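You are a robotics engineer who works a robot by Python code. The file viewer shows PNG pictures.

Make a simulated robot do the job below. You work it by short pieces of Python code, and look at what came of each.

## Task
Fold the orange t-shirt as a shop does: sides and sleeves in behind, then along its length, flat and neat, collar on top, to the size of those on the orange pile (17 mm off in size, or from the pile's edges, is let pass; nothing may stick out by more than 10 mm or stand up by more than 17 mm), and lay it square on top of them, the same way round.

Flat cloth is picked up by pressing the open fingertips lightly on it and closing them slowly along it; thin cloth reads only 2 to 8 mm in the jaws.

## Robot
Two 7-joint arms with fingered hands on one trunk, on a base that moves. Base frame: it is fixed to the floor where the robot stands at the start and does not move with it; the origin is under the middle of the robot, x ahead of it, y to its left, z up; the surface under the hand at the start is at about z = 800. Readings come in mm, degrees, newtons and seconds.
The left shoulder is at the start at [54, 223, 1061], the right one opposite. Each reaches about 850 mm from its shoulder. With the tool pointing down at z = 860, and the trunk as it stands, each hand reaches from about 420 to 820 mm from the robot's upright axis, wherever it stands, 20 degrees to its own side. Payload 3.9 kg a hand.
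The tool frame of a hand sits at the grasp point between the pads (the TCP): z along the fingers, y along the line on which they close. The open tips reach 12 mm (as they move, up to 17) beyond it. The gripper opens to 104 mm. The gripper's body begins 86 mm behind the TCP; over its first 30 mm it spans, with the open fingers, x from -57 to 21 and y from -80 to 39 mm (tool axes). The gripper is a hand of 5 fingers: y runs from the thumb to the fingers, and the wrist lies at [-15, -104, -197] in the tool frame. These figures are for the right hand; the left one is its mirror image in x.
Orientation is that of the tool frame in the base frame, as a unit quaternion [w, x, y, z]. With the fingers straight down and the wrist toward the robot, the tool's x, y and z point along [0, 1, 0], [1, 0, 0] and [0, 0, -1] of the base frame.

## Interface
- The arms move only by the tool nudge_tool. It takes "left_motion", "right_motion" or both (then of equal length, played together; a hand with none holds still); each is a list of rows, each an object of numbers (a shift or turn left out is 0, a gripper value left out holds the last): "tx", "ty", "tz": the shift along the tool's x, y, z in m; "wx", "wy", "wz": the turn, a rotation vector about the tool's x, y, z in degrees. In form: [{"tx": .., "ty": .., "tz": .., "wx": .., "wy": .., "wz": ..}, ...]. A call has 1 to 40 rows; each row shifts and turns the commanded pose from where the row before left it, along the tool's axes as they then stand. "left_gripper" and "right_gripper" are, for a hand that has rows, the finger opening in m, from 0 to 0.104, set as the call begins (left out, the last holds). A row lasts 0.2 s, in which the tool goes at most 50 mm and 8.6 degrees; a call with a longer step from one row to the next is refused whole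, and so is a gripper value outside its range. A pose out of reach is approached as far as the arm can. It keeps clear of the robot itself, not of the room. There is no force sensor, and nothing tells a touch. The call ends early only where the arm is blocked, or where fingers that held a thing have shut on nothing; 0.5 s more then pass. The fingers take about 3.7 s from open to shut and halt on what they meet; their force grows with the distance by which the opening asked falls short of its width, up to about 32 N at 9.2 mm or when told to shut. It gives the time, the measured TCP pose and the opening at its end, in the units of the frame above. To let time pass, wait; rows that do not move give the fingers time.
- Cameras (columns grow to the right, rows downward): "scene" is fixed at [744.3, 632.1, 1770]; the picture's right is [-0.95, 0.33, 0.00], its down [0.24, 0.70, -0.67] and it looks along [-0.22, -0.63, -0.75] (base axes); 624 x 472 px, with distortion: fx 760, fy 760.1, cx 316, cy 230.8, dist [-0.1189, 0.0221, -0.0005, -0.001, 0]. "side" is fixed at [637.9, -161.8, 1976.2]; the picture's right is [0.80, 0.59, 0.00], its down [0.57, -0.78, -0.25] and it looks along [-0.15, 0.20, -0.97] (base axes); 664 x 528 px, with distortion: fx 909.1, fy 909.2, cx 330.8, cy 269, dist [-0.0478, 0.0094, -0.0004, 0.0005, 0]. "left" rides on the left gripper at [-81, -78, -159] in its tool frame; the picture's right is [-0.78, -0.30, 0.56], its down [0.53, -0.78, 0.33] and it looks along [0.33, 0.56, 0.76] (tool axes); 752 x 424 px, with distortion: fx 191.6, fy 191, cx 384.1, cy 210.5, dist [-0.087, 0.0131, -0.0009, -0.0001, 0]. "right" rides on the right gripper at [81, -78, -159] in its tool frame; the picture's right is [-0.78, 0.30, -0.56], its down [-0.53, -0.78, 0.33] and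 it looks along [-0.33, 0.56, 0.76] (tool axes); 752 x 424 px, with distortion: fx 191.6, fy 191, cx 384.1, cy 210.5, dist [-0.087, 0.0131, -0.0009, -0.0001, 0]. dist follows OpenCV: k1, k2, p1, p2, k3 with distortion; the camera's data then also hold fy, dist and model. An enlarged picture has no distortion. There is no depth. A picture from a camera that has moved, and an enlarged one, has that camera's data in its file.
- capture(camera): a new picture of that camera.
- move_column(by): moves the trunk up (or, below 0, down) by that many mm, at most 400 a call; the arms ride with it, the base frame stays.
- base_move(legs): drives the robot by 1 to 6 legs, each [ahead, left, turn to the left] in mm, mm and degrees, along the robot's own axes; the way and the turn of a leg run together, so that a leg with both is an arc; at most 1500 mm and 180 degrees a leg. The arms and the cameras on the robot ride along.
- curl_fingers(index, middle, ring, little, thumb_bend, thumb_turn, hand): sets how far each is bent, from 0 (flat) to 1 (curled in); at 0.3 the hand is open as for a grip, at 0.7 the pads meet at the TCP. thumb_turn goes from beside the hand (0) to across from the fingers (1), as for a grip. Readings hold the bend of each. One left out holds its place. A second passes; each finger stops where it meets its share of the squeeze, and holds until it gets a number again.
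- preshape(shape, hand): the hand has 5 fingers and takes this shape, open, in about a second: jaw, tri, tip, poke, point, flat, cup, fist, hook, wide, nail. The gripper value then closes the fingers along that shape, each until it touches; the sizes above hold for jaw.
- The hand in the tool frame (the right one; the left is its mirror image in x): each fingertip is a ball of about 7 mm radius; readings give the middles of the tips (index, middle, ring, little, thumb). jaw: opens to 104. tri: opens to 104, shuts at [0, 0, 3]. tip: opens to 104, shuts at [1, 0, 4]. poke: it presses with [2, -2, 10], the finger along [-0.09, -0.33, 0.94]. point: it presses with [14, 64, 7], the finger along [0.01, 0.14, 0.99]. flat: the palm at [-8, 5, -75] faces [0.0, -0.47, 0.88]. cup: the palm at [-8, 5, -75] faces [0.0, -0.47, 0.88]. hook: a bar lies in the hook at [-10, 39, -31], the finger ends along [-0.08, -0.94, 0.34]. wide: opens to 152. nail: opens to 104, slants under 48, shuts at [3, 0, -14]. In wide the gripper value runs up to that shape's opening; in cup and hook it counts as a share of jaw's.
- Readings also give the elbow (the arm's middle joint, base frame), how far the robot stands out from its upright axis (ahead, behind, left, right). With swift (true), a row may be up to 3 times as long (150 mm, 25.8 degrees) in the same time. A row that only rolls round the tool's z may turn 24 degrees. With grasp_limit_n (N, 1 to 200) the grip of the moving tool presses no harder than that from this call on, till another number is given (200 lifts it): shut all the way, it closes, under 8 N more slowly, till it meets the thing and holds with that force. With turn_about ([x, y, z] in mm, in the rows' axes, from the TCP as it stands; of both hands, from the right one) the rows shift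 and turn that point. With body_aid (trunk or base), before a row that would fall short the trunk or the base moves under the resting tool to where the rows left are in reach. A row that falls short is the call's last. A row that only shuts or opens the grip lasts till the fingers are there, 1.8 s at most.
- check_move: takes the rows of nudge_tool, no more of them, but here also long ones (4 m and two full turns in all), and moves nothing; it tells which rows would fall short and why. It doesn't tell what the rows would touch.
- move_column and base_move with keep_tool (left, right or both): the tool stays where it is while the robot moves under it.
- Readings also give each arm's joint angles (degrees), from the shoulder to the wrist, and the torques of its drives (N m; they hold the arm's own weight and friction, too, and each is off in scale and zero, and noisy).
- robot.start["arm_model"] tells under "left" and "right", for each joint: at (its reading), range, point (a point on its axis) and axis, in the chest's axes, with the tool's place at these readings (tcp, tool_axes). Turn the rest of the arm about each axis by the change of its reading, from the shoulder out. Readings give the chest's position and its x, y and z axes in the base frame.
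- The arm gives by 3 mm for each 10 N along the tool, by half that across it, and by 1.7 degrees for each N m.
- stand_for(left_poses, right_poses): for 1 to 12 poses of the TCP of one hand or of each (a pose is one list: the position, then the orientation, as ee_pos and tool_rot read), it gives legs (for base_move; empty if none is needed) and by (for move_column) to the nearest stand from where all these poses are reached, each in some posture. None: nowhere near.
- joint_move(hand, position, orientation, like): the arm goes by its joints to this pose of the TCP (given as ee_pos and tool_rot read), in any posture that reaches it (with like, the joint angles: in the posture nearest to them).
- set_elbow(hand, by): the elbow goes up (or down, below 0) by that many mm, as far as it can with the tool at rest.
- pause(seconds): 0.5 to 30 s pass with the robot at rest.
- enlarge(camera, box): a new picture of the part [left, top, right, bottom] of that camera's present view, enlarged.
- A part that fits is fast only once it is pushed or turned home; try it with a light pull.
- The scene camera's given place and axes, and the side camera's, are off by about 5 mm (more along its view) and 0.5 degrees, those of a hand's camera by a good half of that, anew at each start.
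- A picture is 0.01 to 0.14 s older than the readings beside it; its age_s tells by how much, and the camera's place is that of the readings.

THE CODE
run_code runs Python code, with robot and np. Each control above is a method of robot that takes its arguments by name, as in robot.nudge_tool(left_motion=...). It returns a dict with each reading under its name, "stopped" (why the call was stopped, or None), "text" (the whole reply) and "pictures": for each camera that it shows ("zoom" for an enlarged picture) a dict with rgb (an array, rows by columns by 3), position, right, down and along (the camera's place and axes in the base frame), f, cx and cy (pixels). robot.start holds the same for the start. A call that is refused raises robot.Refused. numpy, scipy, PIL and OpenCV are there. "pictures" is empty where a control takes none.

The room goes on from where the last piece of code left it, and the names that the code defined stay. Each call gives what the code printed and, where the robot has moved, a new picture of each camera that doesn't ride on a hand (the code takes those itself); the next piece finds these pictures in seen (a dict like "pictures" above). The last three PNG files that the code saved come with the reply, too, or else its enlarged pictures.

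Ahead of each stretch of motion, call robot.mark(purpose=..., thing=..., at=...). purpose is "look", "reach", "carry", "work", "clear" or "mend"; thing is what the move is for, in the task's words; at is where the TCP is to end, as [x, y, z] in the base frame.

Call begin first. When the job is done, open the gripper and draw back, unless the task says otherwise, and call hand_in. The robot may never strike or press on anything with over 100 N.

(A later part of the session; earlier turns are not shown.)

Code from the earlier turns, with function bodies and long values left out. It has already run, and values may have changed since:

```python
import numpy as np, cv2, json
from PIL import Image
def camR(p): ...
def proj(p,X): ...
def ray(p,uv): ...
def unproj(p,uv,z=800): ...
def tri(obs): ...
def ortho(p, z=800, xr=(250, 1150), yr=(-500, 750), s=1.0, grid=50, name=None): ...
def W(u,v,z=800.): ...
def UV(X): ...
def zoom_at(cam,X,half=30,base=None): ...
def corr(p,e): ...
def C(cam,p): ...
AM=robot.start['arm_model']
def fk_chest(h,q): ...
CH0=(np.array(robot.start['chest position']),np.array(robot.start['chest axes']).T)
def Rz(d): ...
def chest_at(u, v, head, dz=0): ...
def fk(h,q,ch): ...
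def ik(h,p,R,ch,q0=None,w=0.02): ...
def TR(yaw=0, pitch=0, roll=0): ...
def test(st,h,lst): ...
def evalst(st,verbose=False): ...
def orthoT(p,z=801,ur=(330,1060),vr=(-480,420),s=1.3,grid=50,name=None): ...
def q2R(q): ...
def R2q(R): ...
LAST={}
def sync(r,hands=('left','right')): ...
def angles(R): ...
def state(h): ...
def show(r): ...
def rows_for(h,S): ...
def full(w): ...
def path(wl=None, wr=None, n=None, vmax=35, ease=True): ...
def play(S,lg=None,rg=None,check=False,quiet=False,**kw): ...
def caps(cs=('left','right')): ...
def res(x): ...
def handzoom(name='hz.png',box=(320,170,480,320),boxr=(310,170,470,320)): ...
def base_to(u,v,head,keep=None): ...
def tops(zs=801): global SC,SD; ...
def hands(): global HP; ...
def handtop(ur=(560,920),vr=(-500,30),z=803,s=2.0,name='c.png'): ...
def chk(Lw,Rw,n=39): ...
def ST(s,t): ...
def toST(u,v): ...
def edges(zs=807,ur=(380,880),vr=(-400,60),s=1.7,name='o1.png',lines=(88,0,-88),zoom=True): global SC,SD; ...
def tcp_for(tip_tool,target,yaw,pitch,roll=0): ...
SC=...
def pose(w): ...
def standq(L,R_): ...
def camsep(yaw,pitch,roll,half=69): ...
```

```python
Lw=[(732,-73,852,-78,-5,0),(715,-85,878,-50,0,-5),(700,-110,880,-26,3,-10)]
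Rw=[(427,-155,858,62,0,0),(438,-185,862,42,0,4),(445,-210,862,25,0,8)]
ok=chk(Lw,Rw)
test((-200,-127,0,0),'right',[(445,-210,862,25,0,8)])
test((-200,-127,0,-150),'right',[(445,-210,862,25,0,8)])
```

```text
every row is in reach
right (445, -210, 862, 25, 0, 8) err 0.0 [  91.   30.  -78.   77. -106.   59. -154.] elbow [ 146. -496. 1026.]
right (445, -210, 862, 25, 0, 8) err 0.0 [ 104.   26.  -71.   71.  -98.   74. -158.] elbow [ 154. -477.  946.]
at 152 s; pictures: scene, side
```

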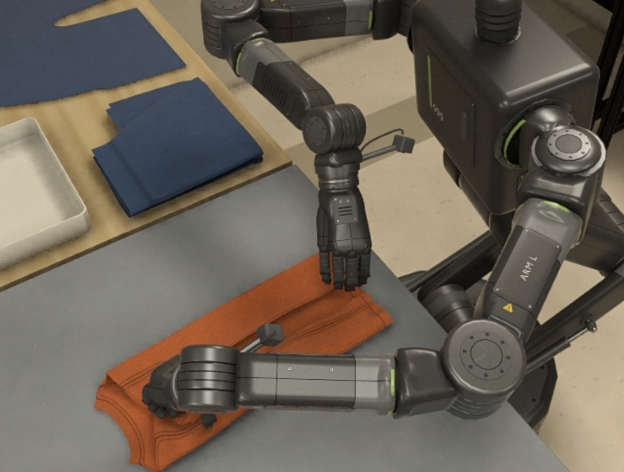

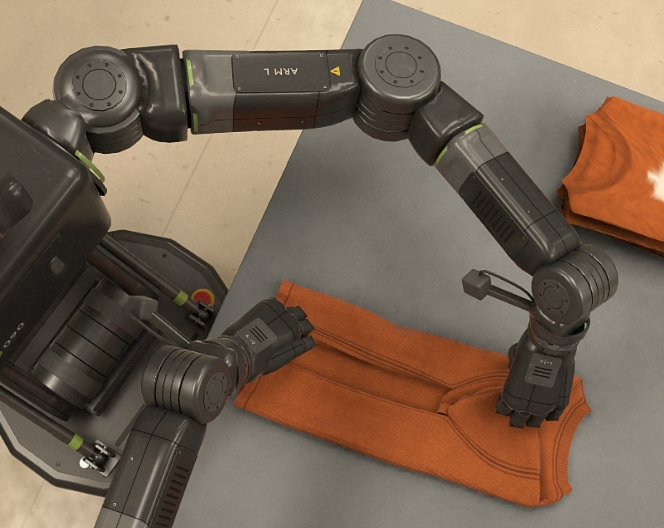

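```python
robot.mark(purpose='reach',thing='hem of the orange t-shirt',at=W(440,-80,815).tolist())
r=play(path(Lw,Rw),lg=12,rg=12,quiet=True)
if not r['stopped']:
    r=base_to(-200,-127,0,keep='right')
```

```text
t 161.9 stopped None
left uv [379.6  62.6 879.9] ang [-14.9   2.9  -9.9] dcmd [0. 0. 0.] w 10.6
   q [ 92.4  56.2 -80.2  99.4  74.6 -55.7  34.3] tq [13.62, 0.48, 7.43, 1.6, -0.21, 0.77, 0.17] elb [  44.   327.6 1043. ]
   tips [[-5.7, 12.4, 4.3], [10.9, 13.3, 4.0], [27.2, 14.0, 0.6], [42.6, 14.5, -12.5], [-0.2, -13.9, 2.8]] bend [0.65, 0.65, 0.65, 0.66, 0.66, 1.0]
right uv [ 446.3 -211.3  860.8] ang [25.4 -0.3  7.7] dcmd [0. 0. 0.] w 11.9
   q [  96.1   25.8  -86.4   73.7 -102.    55.1 -152.4] tq [11.68, -0.23, 6.87, 0.49, -0.21, -0.73, -0.09] elb [ 149.7 -504.5 1049. ]
   tips [[6.3, 12.7, 5.1], [-11.1, 12.1, 4.4], [-26.8, 13.6, -0.1], [-43.4, 15.9, -12.5], [-0.1, -13.5, 2.8]] bend [0.66, 0.66, 0.65, 0.65, 0.66, 1.0]
base [-165.7, -200.2, 13.2] chest [-149.7, -195.0, 1067.0] moved {'left': array([-320.4,  172.6,   -0.1,   11.1,   -0.1,    0.1]), 'right': array([ 1.3, -1.3, -1.2,  0.4, -0.3, -0.3])}
at 162 s; pictures: scene, side
```

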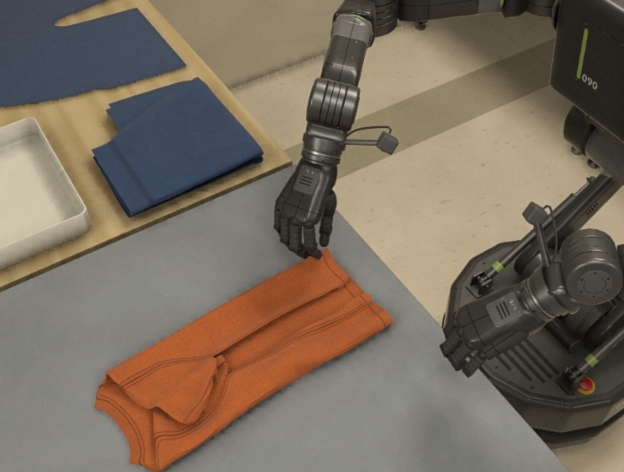

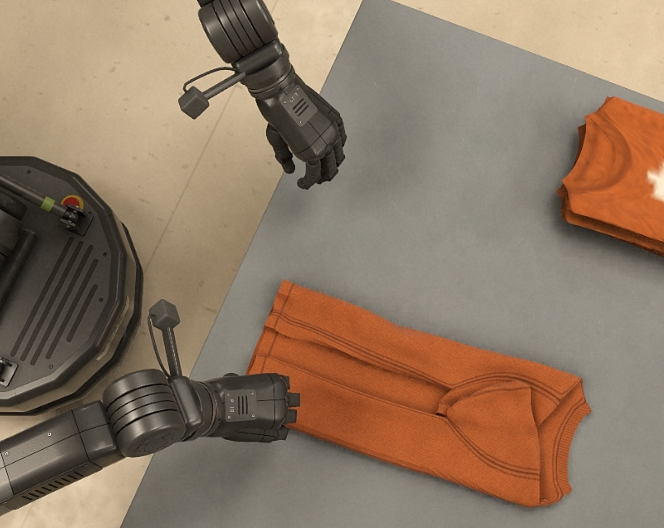

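```python
edges(zs=810,ur=(330,900),vr=(-300,30),s=2.0)
a=robot.enlarge(camera='scene',box=[80,330,270,472])['pictures']['zoom']; b=robot.enlarge(camera='side',box=[420,350,610,520])['pictures']['zoom']
ZA,ZB=a,b
A=Image.fromarray(a['rgb']); B=Image.fromarray(b['rgb']); print(A.size,B.size)
H=max(A.height,B.height); I=Image.new('RGB',(A.width+B.width,H)); I.paste(A,(0,0)); I.paste(B,(A.width,0)); I.save('z.png')
hands()
```

```text
(624, 471) (664, 524)
at 162 s; pictures: o1.png, z.png, h.png
```

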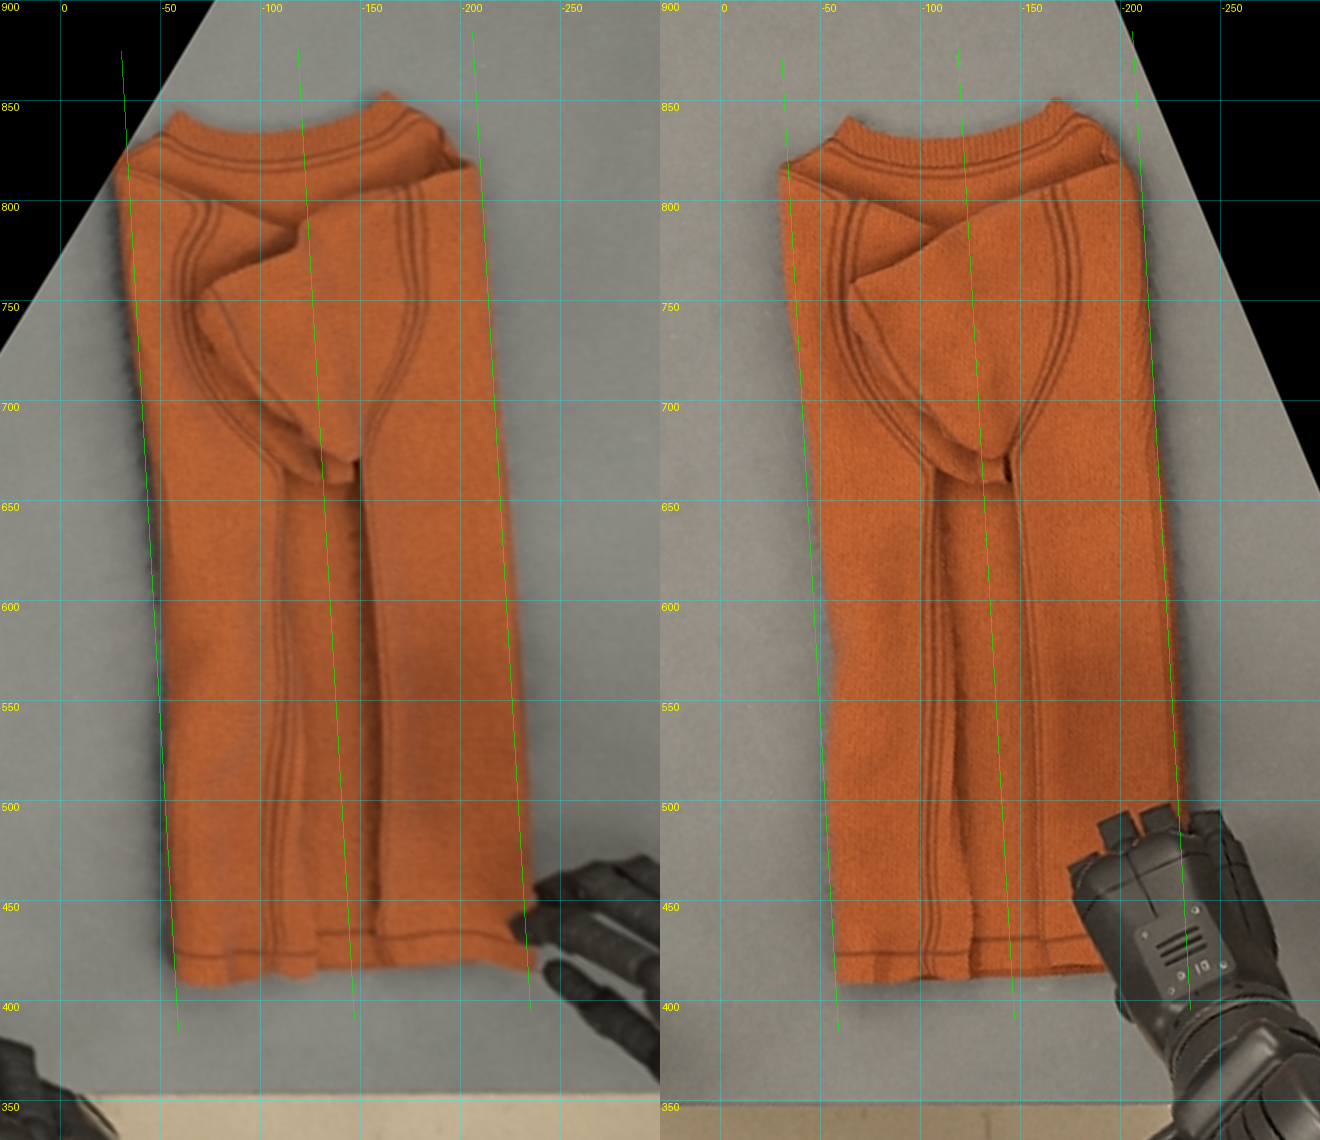

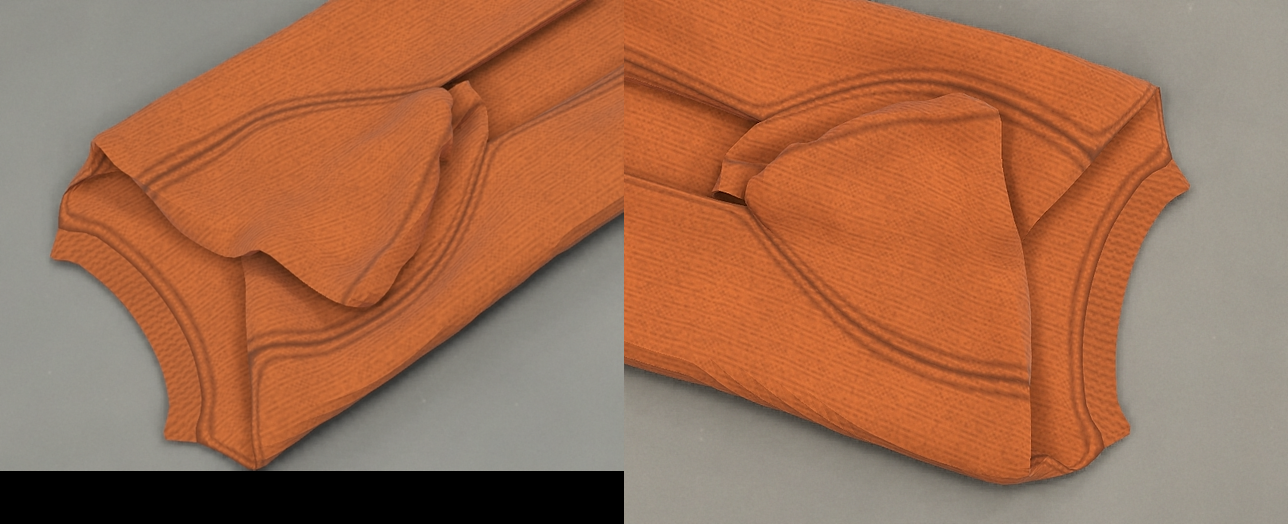

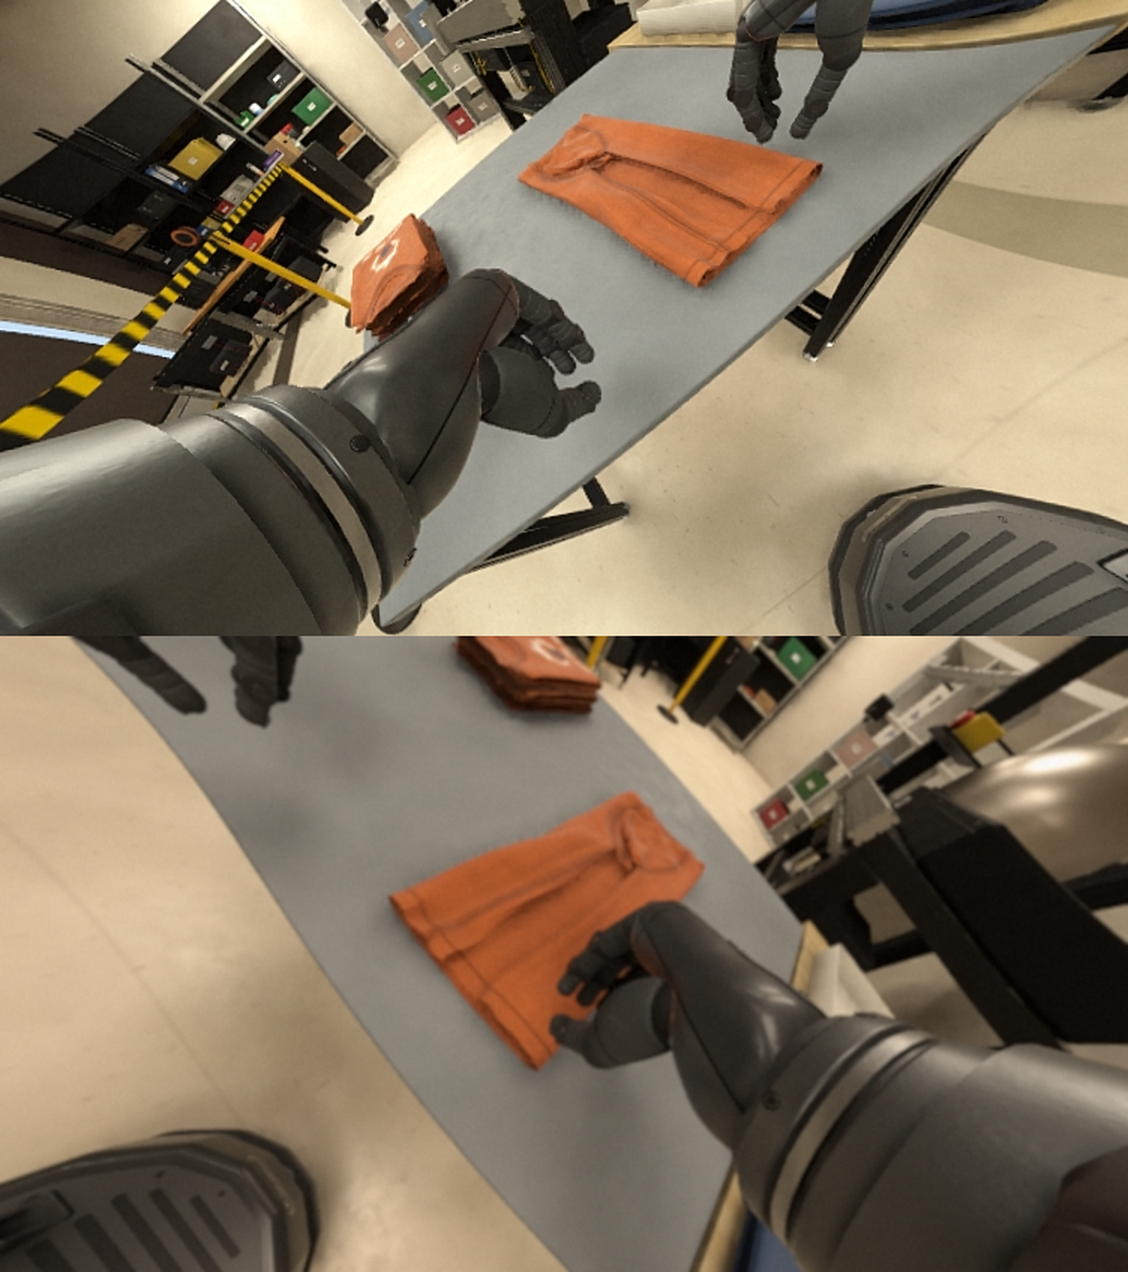

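```python
r=robot.move_column(by=-150,keep_tool='both'); sync(r); show(r)
print(r['chest position'],r['chest axes'],r['trunk travel left (down, up)'],r['stands out'])
Lw=[(425,-35,862,-15,4,-8),(447,-77,838,-15,4,-8),(447,-77,812.5,-15,4,-8),(361,-59.5,812.5,-15,4,-8),(335,-59.5,825,-15,25,-8),(328,-59.5,803,-15,35,-8)]
Rw=[(452,-212,852,18,3,8),(454,-212,838,15,4,8),(454,-212,812.5,15,4,8),(361,-194.5,812.5,15,4,8),(335,-194.5,825,15,25,8),(328,-194.5,803,15,35,8)]
chk(Lw,Rw)
```

```text
t 164.9 stopped None
left uv [378.8  62.7 881.5] ang [-14.9   3.   -9.8] dcmd [0. 0. 0.] w 10.6
   q [124.5  58.1 -64.  106.5  88.1 -82.8  38.2] tq [11.0, -1.79, 5.72, -0.15, -0.49, 0.84, 0.12] elb [108.4 335.1 913. ]
   tips [[-5.7, 12.4, 4.3], [10.9, 13.3, 4.0], [27.2, 14.0, 0.6], [42.6, 14.5, -12.5], [-0.2, -13.9, 2.8]] bend [0.65, 0.65, 0.65, 0.66, 0.66, 1.0]
right uv [ 445.5 -211.1  862.8] ang [25.4 -0.1  7.7] dcmd [0. 0. 0.] w 11.9
   q [ 127.7   29.9  -74.2   86.7  -95.3   77.5 -143.9] tq [10.14, -0.42, 6.47, -1.34, -0.49, -0.78, -0.13] elb [ 210.5 -526.   942. ]
   tips [[6.3, 12.7, 5.1], [-11.1, 12.1, 4.4], [-26.8, 13.6, -0.1], [-43.4, 15.9, -12.5], [-0.1, -13.5, 2.8]] bend [0.66, 0.66, 0.65, 0.65, 0.66, 1.0]
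[-70.1, -176.6, 891.3] [[0.8763, 0.2056, -0.4356], [-0.2288, 0.9735, -0.0008], [0.4239, 0.1003, 0.9001]] [-35.0, 357.0] [720.0, 460.0, 570.0, 440.0]
left hand would fall short: row 39 (row 39: joint 4 at its end (1 is at the shoulder); short by 5.0 mm and 1.0 degrees; the last pose is in reach with the trunk moved by 50.0 mm; with body_aid the robot looks for a place from which the rows are in reach)
at 165 s; pictures: scene, side
```

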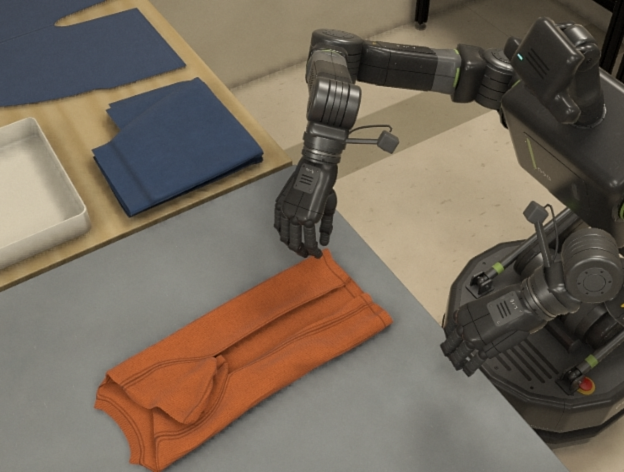

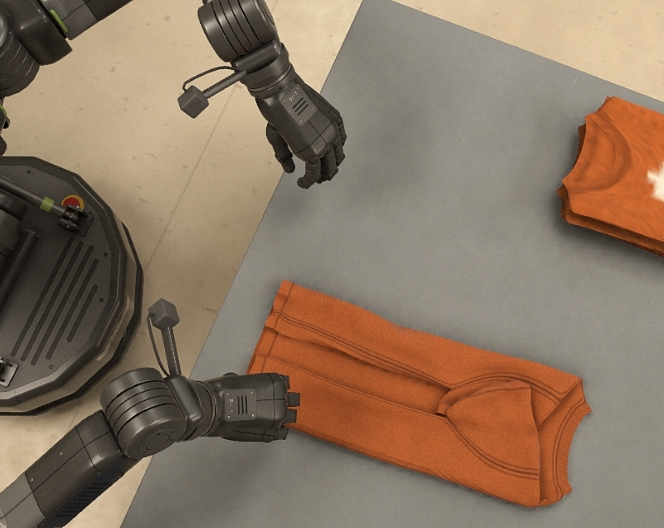

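```python
r=LAST['r']; x,y,hd=r['robot x, y, heading']; print(UV(np.array([x,y,0.])),hd-13.2)
Rb=Rz(hd); CHL=(Rb.T@(np.array(r['chest position'])-np.array([x,y,0.])), Rb.T@np.array(r['chest axes']).T); print(CHL)
def chest2(u,v,head,CH): R=Rz(head+13.2); return (R@CH[0]+W(u,v,0),R@CH[1])
def test2(ch,h,lst,q=None):
    q=LAST['r'][h+'_joint angles'] if q is None else q
    for (u,v,z,*o) in lst:
        q,e=ik(h,W(u,v,z),TR(*o),ch,q)
        print(h,(u,v,z,*o),'err %.1f'%e,np.round(q),'elbow',np.round(UV(fk(h,q,ch)[2][3])))
def mir(lst,vc): return [(u,2*vc-v,z,-y,p,-ro) for (u,v,z,y,p,ro) in lst]
seq=[(454,-194,813,15,4,8),(361,-194,813,15,4,8),(328,-194,803,15,35,8),(342,-194,816,15,35,8),(205,-194,965,15,10,8),(330,-194,985,15,5,8),(450,-194,940,15,0,8),(505,-194,840,15,-12,10)]
for st in [(-207,-157,0),(-270,-127,0),(-300,-127,0)]:
    print(st); test2(chest2(*st,CHL),'right',seq)
    if st[1]!=-127: test2(chest2(*st,CHL),'left',mir(seq,-127))
```

```text
[-207.  -157.1    0. ] 0.0
(array([ 98.5,   1.1, 891.3]), array([[ 0.9, -0. ,  0.4],
       [ 0. ,  1. ,  0. ],
       [-0.4, -0. ,  0.9]]))
(-207, -157, 0)
right (454, -194, 813, 15, 4, 8) err 0.0 [ 123.   30.  -78.   95. -110.   74. -126.] elbow [ 217. -525.  917.]
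right (361, -194, 813, 15, 4, 8) err 0.0 [ 125.   35.  -77.  115. -110.   80. -111.] elbow [ 200. -553.  923.]
right (328, -194, 803, 15, 35, 8) err 4.8 [ 112.   42.  -79.  141. -154.   81.  -95.] elbow [ 183. -583.  863.]
right (342, -194, 816, 15, 35, 8) err 0.0 [ 113.   42.  -78.  139. -153.   79.  -96.] elbow [ 182. -585.  868.]
right (205, -194, 965, 15, 10, 8) err 0.0 [143.  31. -54. 126. -88. 103. -95.] elbow [ 179. -532. 1018.]
right (330, -194, 985, 15, 5, 8) err 0.0 [ 138.   28.  -61.  101.  -96.   98. -118.] elbow [ 198. -516.  999.]
right (450, -194, 940, 15, 0, 8) err 0.0 [ 133.   21.  -67.   77. -101.   90. -136.] elbow [ 223. -479.  973.]
right (505, -194, 840, 15, -12, 10) err 0.0 [ 125.   14.  -70.   57. -100.   87. -147.] elbow [ 244. -438.  932.]
left (454, -60, 813, -15, 4, -8) err 0.0 [119.  38. -72.  97.  71. -75.  48.] elbow [197. 252. 897.]
left (361, -60, 813, -15, 4, -8) err 0.0 [120.  45. -71. 118.  72. -81.  61.] elbow [171. 284. 900.]
left (328, -60, 803, -15, 35, -8) err 16.5 [103.  55. -66. 141.  35. -70.  73.] elbow [127. 324. 838.]
left (342, -60, 816, -15, 35, -8) err 4.6 [103.  54. -65. 141.  33. -71.  73.] elbow [130. 322. 837.]
left (205, -60, 965, -15, 10, -8) err 0.0 [ 140.   41.  -49.  129.   96. -103.   78.] elbow [155. 272. 990.]
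left (330, -60, 985, -15, 5, -8) err 0.0 [136.  36. -57. 103.  86. -99.  56.] elbow [181. 245. 980.]
left (450, -60, 940, -15, 0, -8) err 0.0 [130.  28. -64.  80.  80. -91.  39.] elbow [211. 206. 959.]
left (505, -60, 840, -15, -12, -10) err 0.0 [123.  21. -68.  61.  80. -89.  29.] elbow [235. 166. 922.]
(-270, -127, 0)
right (454, -194, 813, 15, 4, 8) err 0.0 [ 123.   28.  -78.   79. -106.   69. -139.] elbow [ 159. -485.  915.]
right (361, -194, 813, 15, 4, 8) err 0.0 [ 124.   37.  -78.  103. -108.   74. -124.] elbow [ 134. -529.  917.]
right (328, -194, 803, 15, 35, 8) err 0.0 [ 107.   48.  -74.  132. -154.   67. -103.] elbow [  96. -579.  845.]
right (342, -194, 816, 15, 35, 8) err 0.0 [ 109.   47.  -74.  129. -151.   66. -105.] elbow [ 100. -575.  852.]
right (205, -194, 965, 15, 10, 8) err 0.0 [ 138.   37.  -57.  120.  -93.   98. -109.] elbow [ 111. -532.  988.]
right (330, -194, 985, 15, 5, 8) err 0.0 [ 136.   29.  -63.   90.  -98.   94. -130.] elbow [ 136. -492.  987.]
right (450, -194, 940, 15, 0, 8) err 0.0 [ 132.   18.  -67.   60. -102.   86. -150.] elbow [ 165. -431.  974.]
right (505, -194, 840, 15, -12, 10) err 0.5 [ 129.    2.  -75.   23.  -94.   82. -169.] elbow [ 181. -343.  956.]
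(-300, -127, 0)
right (454, -194, 813, 15, 4, 8) err 0.0 [ 123.   24.  -78.   70. -105.   67. -145.] elbow [ 138. -464.  917.]
right (361, -194, 813, 15, 4, 8) err 0.0 [ 123.   34.  -78.   96. -108.   72. -128.] elbow [ 112. -518.  917.]
right (328, -194, 803, 15, 35, 8) err 0.0 [ 106.   46.  -73.  126. -153.   63. -107.] elbow [  71. -572.  840.]
right (342, -194, 816, 15, 35, 8) err 0.0 [ 108.   45.  -73.  123. -151.   62. -109.] elbow [  76. -568.  847.]
right (205, -194, 965, 15, 10, 8) err 0.0 [ 136.   36.  -58.  115.  -97.   97. -113.] elbow [  88. -529.  979.]
right (330, -194, 985, 15, 5, 8) err 0.0 [ 135.   27.  -63.   84. -100.   92. -135.] elbow [ 114. -480.  984.]
right (450, -194, 940, 15, 0, 8) err 0.0 [ 133.   12.  -67.   47. -103.   84. -157.] elbow [ 140. -402.  978.]
right (505, -194, 840, 15, -12, 10) err 17.2 [ 130.    1.  -80.   20.  -90.   77. -169.] elbow [ 151. -337.  957.]
at 165 s; pictures: none, as the robot has not moved
```

```python
r=base_to(-245,-127,0)
x,y,hd=r['robot x, y, heading']; print(UV(np.array([x,y,0.])),hd-13.2)
Lw=[(415,-25,865,-15,4,-8),(447,-77,838,-15,4,-8),(447,-77,812.5,-15,4,-8),(361,-59.5,812.5,-15,4,-8),(335,-59.5,825,-15,25,-8),(328,-59.5,803,-15,35,-8)]
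Rw=[(440,-203,852,18,3,8),(454,-212,838,15,4,8),(454,-212,812.5,15,4,8),(361,-194.5,812.5,15,4,8),(335,-194.5,825,15,25,8),(328,-194.5,803,15,35,8)]
chk(Lw,Rw)
```

```text
t 166.5 stopped None
left uv [342.3  92.  879.4] ang [-14.9   2.9  -9.9] dcmd [0. 0. 0.] w 10.6
   q [124.4  58.1 -64.  106.5  88.1 -82.7  38.1] tq [12.02, -2.08, 6.26, 0.0, -0.28, 0.72, 0.18] elb [ 71.1 364.4 912. ]
   tips [[-5.7, 12.4, 4.3], [10.9, 13.3, 4.0], [27.2, 14.0, 0.6], [42.6, 14.5, -12.5], [-0.2, -13.9, 2.8]] bend [0.65, 0.65, 0.65, 0.66, 0.66, 1.0]
right uv [ 408.9 -182.   860.3] ang [25.4 -0.3  7.7] dcmd [0. 0. 0.] w 11.9
   q [ 127.6   29.9  -74.3   86.6  -95.3   77.5 -144. ] tq [11.02, -0.38, 6.81, -0.53, -0.32, -0.62, 0.02] elb [ 172.2 -496.4  941. ]
   tips [[6.3, 12.7, 5.1], [-11.1, 12.1, 4.4], [-26.8, 13.6, -0.1], [-43.4, 15.9, -12.5], [-0.1, -13.5, 2.8]] bend [0.66, 0.66, 0.65, 0.65, 0.66, 1.0]
base [-209.9, -182.0, 13.2] chest [-112.9, -156.5, 890.9] moved {'left': array([-36.5,  29.3,  -2.1,  -0. ,  -0.1,  -0.1]), 'right': array([-36.5,  29.1,  -2.5,   0. ,  -0.2,   0.1])}
[-245.9 -129.3    0. ] 0.0
every row is in reach
at 166 s; pictures: scene, side
```

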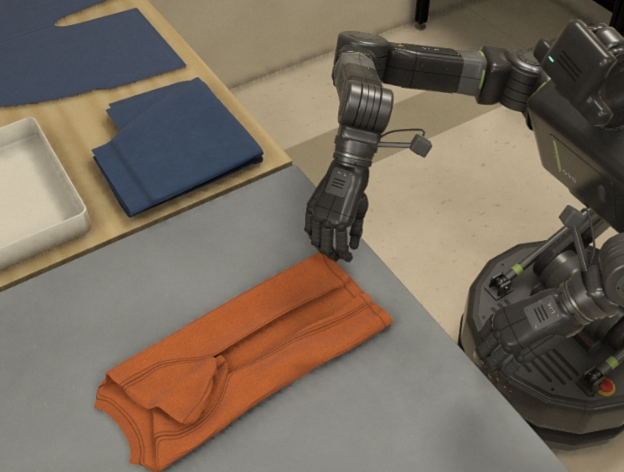

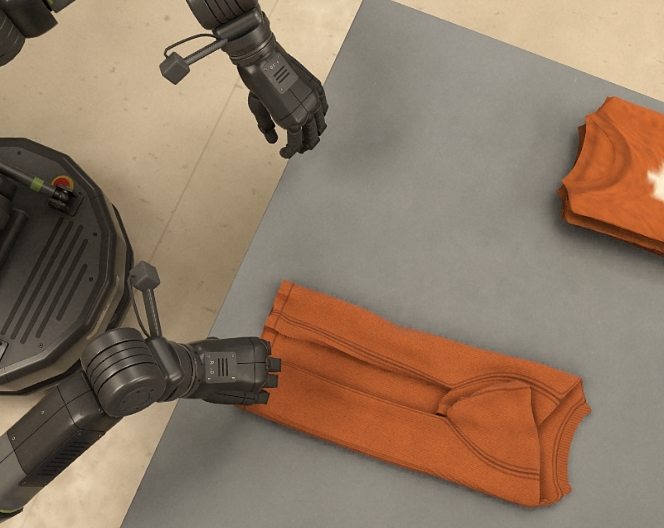

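```python
robot.mark(purpose='reach',thing='hem of the orange t-shirt',at=W(447,-77,813).tolist())
Lw=[(415,-25,865,-15,4,-8),(447,-77,838,-15,4,-8),(447,-77,822,-15,4,-8)]
Rw=[(440,-203,852,18,3,8),(454,-212,838,15,4,8),(454,-212,822,15,4,8)]
S=path(Lw,Rw)
for h,w in(('left',Lw[-1]),('right',Rw[-1])):
    S[h]=np.vstack([S[h]]+[np.r_[w[:2],z,w[3:]] for z in(818,815,813)])
r=play(S)
hands(); handzoom()
```

```text
t 169.5 stopped None
left uv [446.4 -78.  814.9] ang [-15.2   4.1  -8. ] dcmd [-0.6 -1.   1.9] w 12.5
   q [120.5  28.2 -73.5  87.8  69.5 -74.3  47.3] tq [14.17, -1.71, 5.09, 0.6, -0.28, 0.18, 0.03] elb [183.1 233.3 904. ]
   tips [[-5.7, 12.4, 4.3], [10.9, 12.6, 2.9], [27.2, 14.0, 0.6], [42.6, 14.5, -12.5], [-0.2, -13.9, 2.8]] bend [0.65, 0.66, 0.65, 0.66, 0.65, 1.0]
right uv [ 453.3 -212.9  815.9] ang [15.3  4.   8. ] dcmd [-0.7 -0.9  2.9] w 12.5
   q [ 123.1   33.1  -77.3   87.6 -105.9   70.7 -136.3] tq [9.17, -0.69, 5.22, -0.38, -0.19, -0.29, -0.16] elb [ 169.3 -513.2  915. ]
   tips [[6.3, 12.7, 5.1], [-11.1, 12.1, 4.4], [-26.8, 13.6, -0.1], [-43.4, 15.9, -12.5], [-0.5, -13.2, 2.7]] bend [0.66, 0.65, 0.65, 0.65, 0.65, 1.0]
at 170 s; pictures: scene, side, h.png, hz.png
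```

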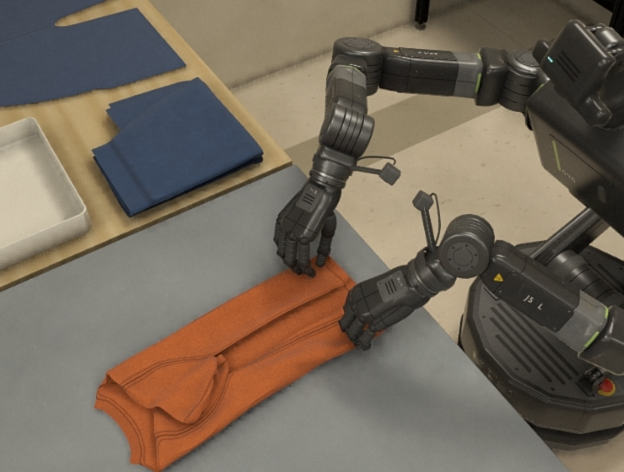

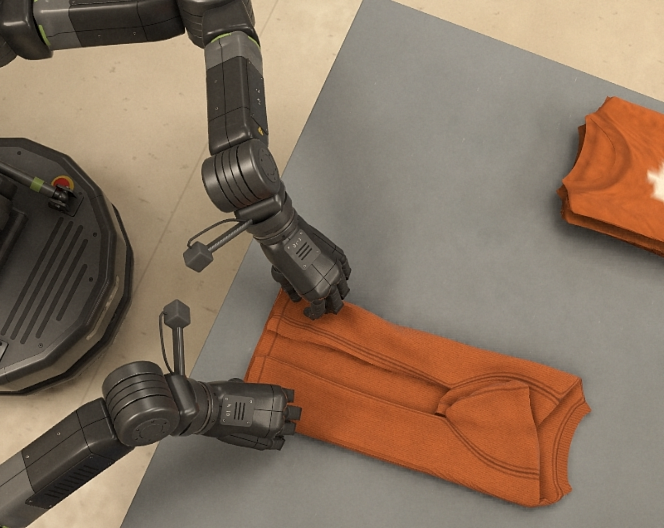

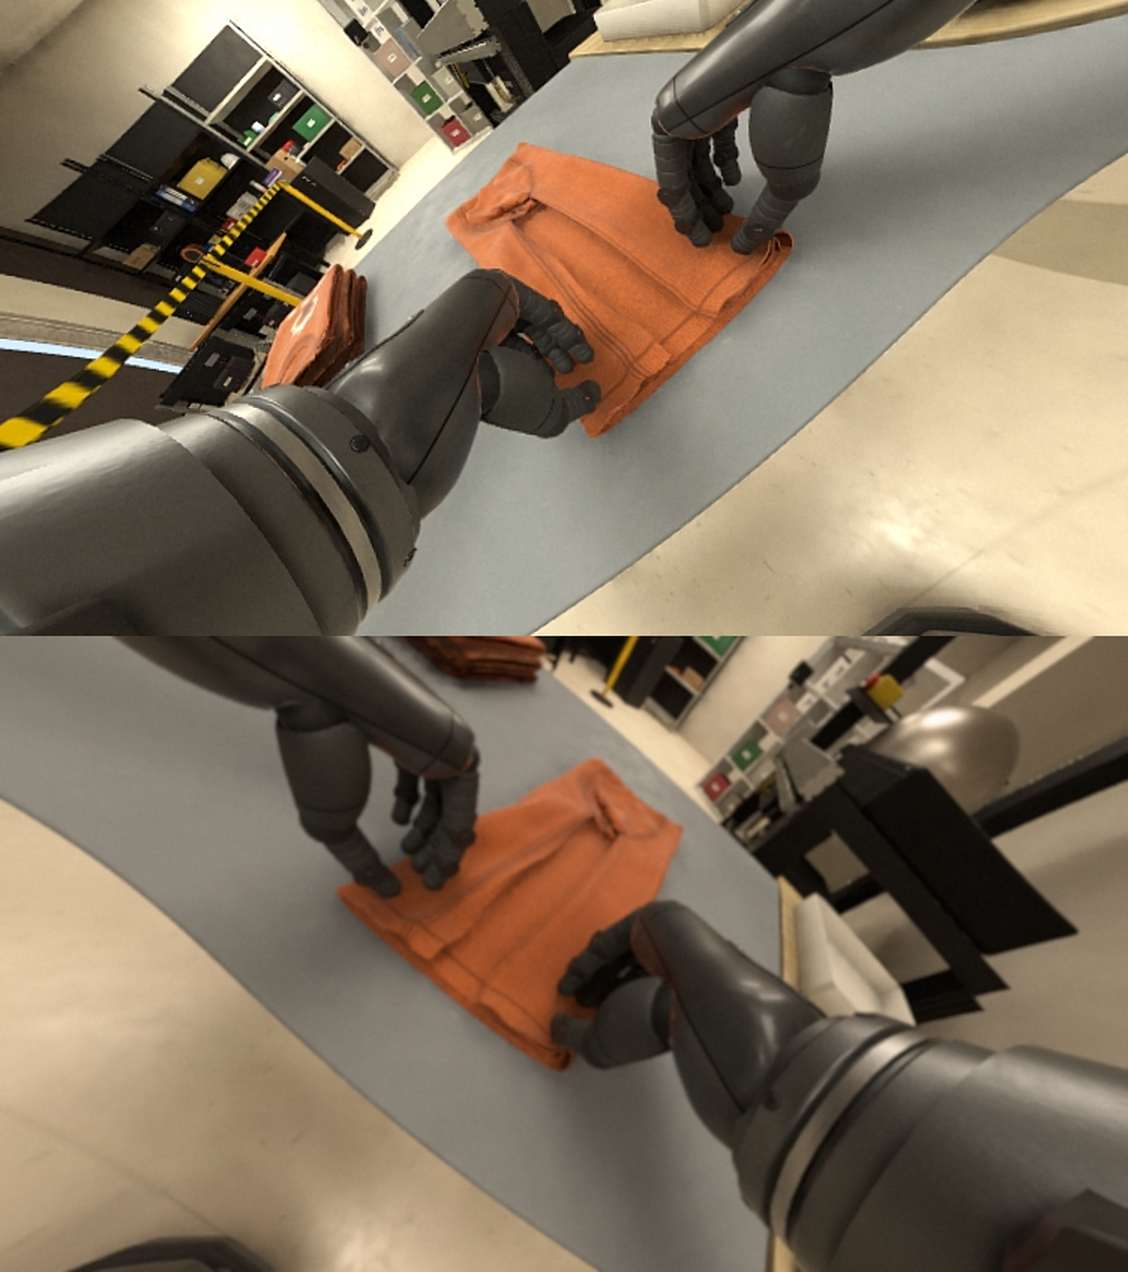

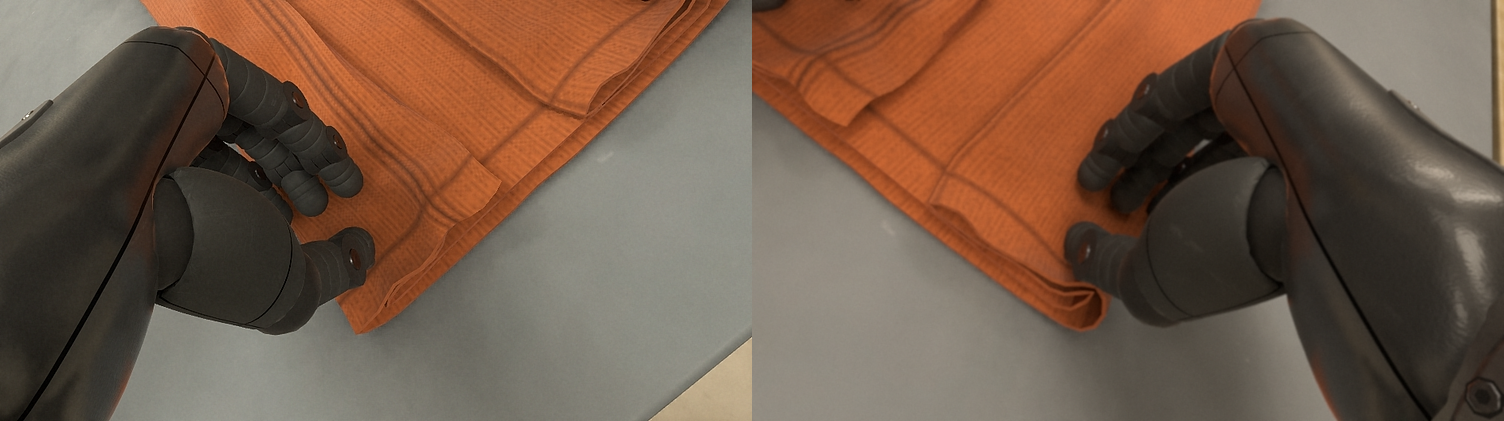

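```python
robot.mark(purpose='work',thing='orange t-shirt: slide hem over the table edge',at=W(360,-60,813).tolist())
r=play(path([(359,-60,813,-15,3,-8)],[(360,-195,813.5,15,3,8)],vmax=13))
edges(zs=808,ur=(280,820),vr=(-300,30),s=2.0,lines=())
hands(); handzoom()
```

```text
t 172.3 stopped None
left uv [358.7 -60.3 815. ] ang [-15.1   3.3  -8. ] dcmd [-0.3 -0.3  2. ] w 12.9
   q [120.4  37.3 -71.8 108.8  70.5 -80.4  58.9] tq [12.36, -0.61, 5.04, 0.83, -0.09, 0.02, 0.15] elb [157.  279.5 904. ]
   tips [[-5.7, 12.4, 4.3], [10.6, 13.2, 3.7], [27.2, 14.0, 0.6], [42.6, 14.5, -12.5], [0.5, -14.7, 3.2]] bend [0.65, 0.65, 0.65, 0.66, 0.64, 1.0]
right uv [ 359.7 -195.8  815. ] ang [15.1  3.   8.1] dcmd [-0.3 -0.8  1.5] w 10.2
   q [ 124.1   38.3  -76.5  108.5 -107.2   77.2 -120.7] tq [8.42, -0.51, 5.42, -0.97, -0.2, -0.14, -0.15] elb [ 151.2 -537.7  920. ]
   tips [[5.6, 10.1, 4.3], [-10.7, 12.0, 2.7], [-26.6, 7.8, -0.2], [-42.9, 8.6, -12.2], [1.2, -8.5, 2.3]] bend [0.69, 0.67, 0.7, 0.7, 0.67, 1.0]
at 173 s; pictures: scene, side, o1.png, h.png, hz.png
```

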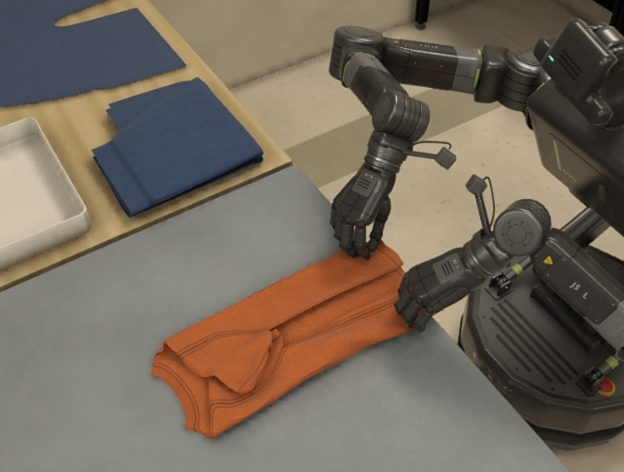

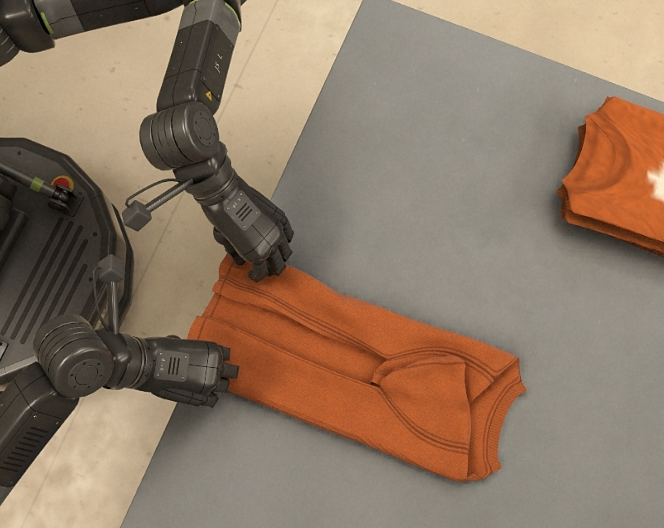

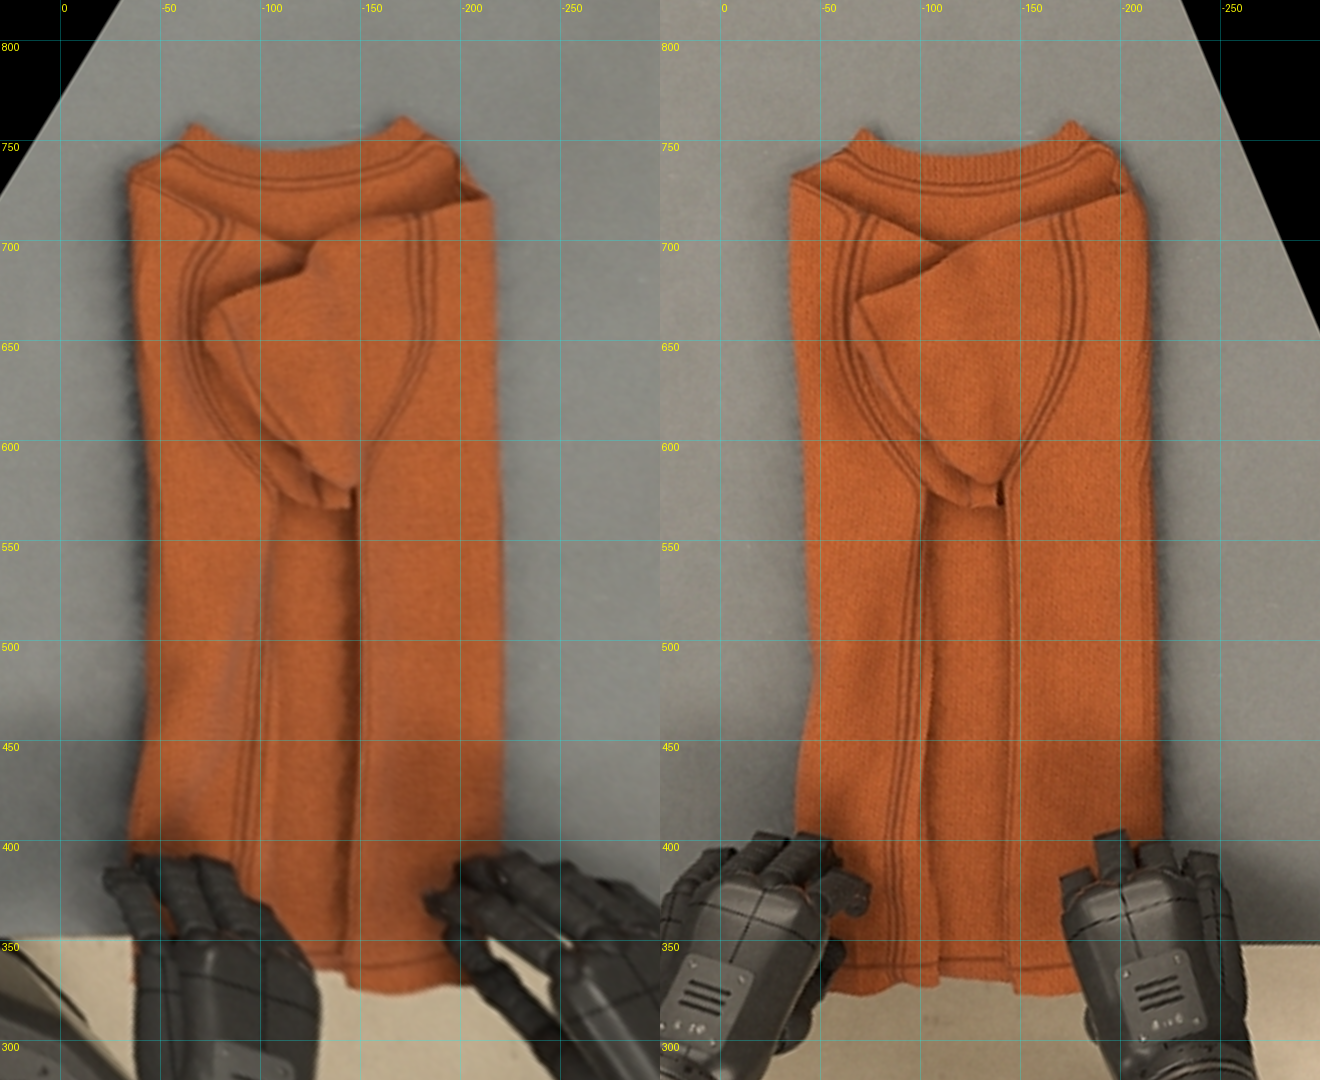

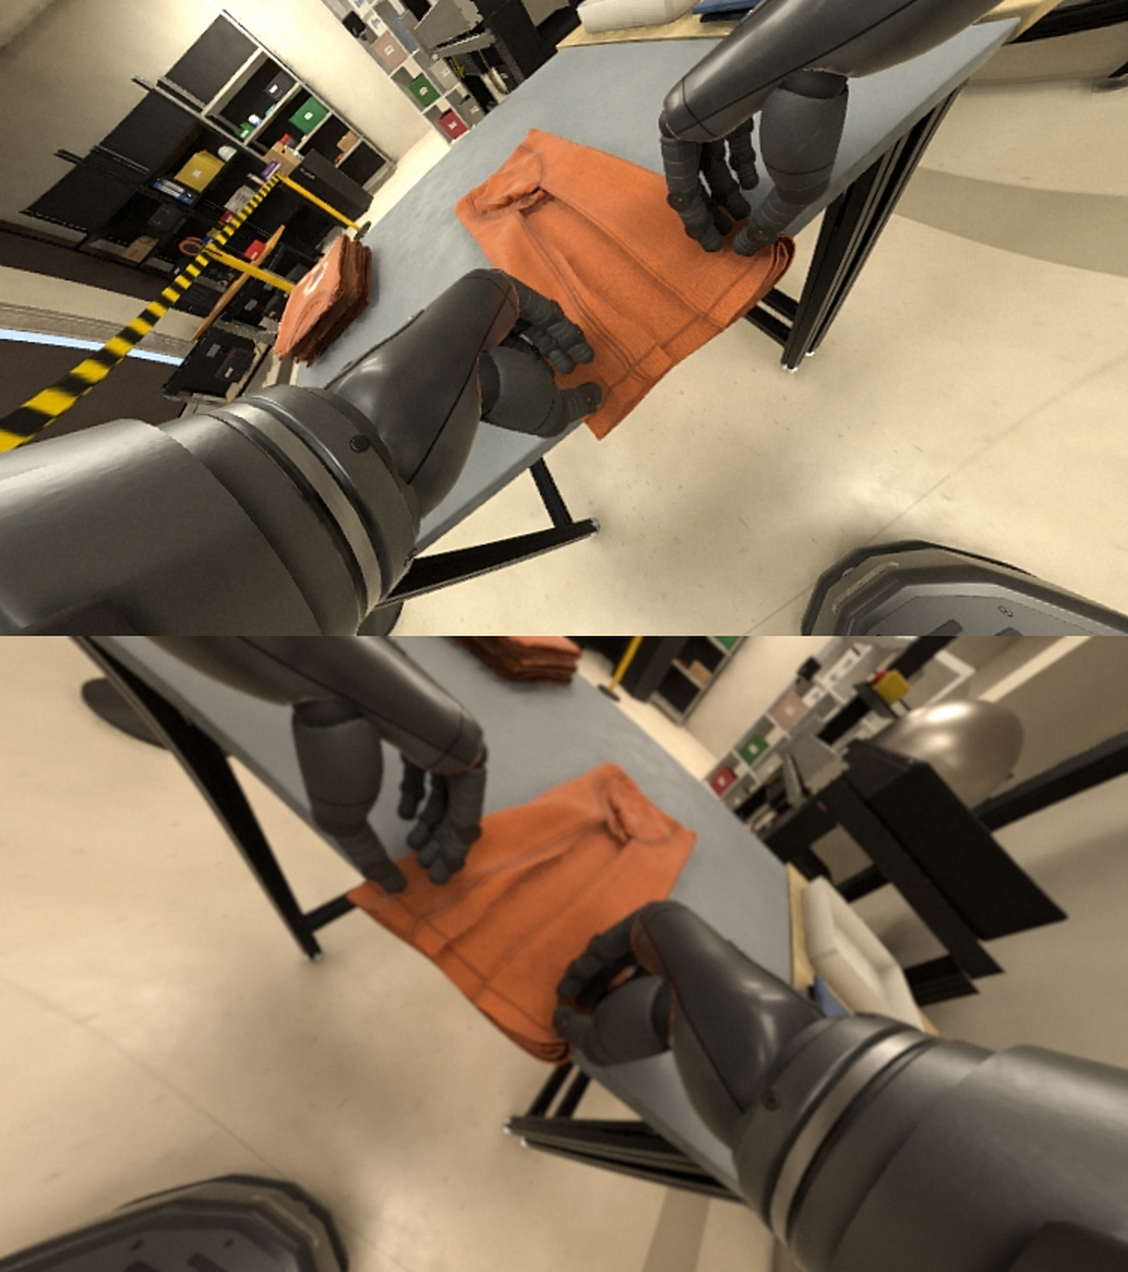

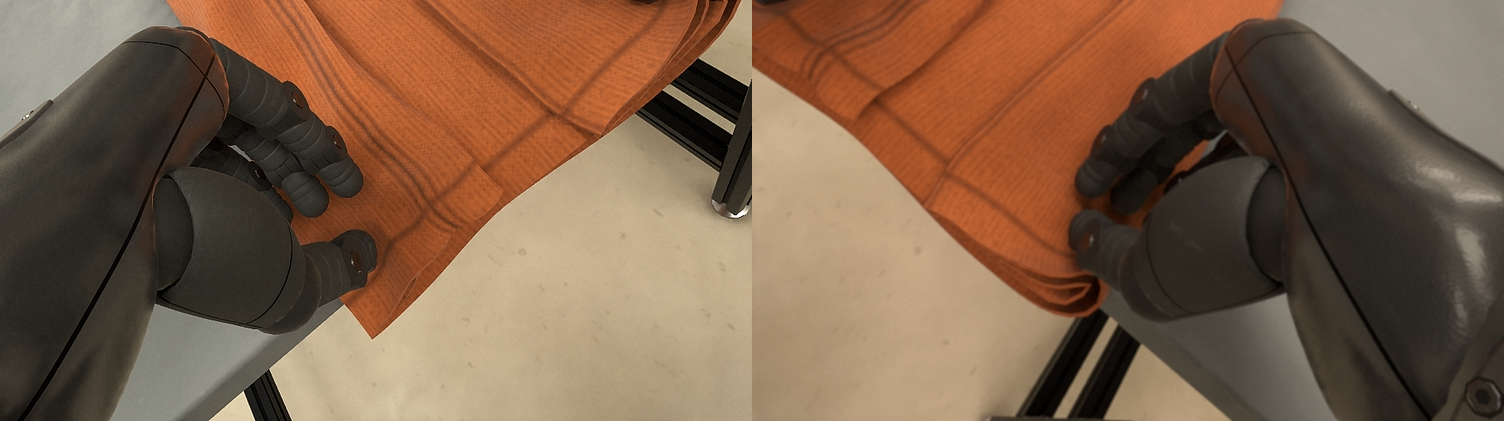

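```python
robot.mark(purpose='reach',thing='hem corners of the orange t-shirt',at=W(358,-60,805).tolist())
Rw=[(357,-195,829,15,7,8),(333,-195,829,15,24,8),(324,-195,808,15,35,8),(338,-195,805,15,35,8),(358,-195,805,15,35,8)]
Lw=mir(Rw,-127.5)
if chk(Lw,Rw):
    r=play(path(Lw,Rw,n=17),lg=56,rg=56)
    hands(); handzoom(box=(310,160,490,320),boxr=(290,160,470,320))
```

```text
every row is in reach
t 177.3 stopped None
left uv [357.3 -59.8 804.8] ang [-15.2  35.   -8. ] dcmd [-0.7  0.2 -0.2] w 55.8
   q [108.5  47.7 -75.2 131.2  26.9 -66.6  76.9] tq [11.41, 0.12, 6.54, 1.08, -1.02, 0.49, 0.09] elb [119.4 325.3 851. ]
   tips [[-6.2, 35.0, 4.0], [11.2, 36.5, 3.2], [27.4, 35.8, -0.6], [43.1, 37.3, -12.1], [0.6, -35.5, 3.2]] bend [0.49, 0.48, 0.48, 0.49, 0.5, 1.0]
right uv [ 357.6 -194.7  805.9] ang [15.  35.   8.1] dcmd [-0.4  0.3  0.9] w 55.4
   q [ 112.8   48.2  -79.8  131.1 -153.    65.4 -100. ] tq [8.07, 0.15, 6.5, -0.33, -1.17, -0.35, -0.02] elb [ 119.3 -581.6  867. ]
   tips [[5.6, 35.5, 3.7], [-11.6, 35.1, 4.0], [-27.0, 36.2, -0.1], [-42.0, 36.4, -11.8], [-0.5, -35.6, 2.9]] bend [0.49, 0.49, 0.48, 0.49, 0.48, 1.0]
at 177 s; pictures: scene, side, h.png, hz.png
```

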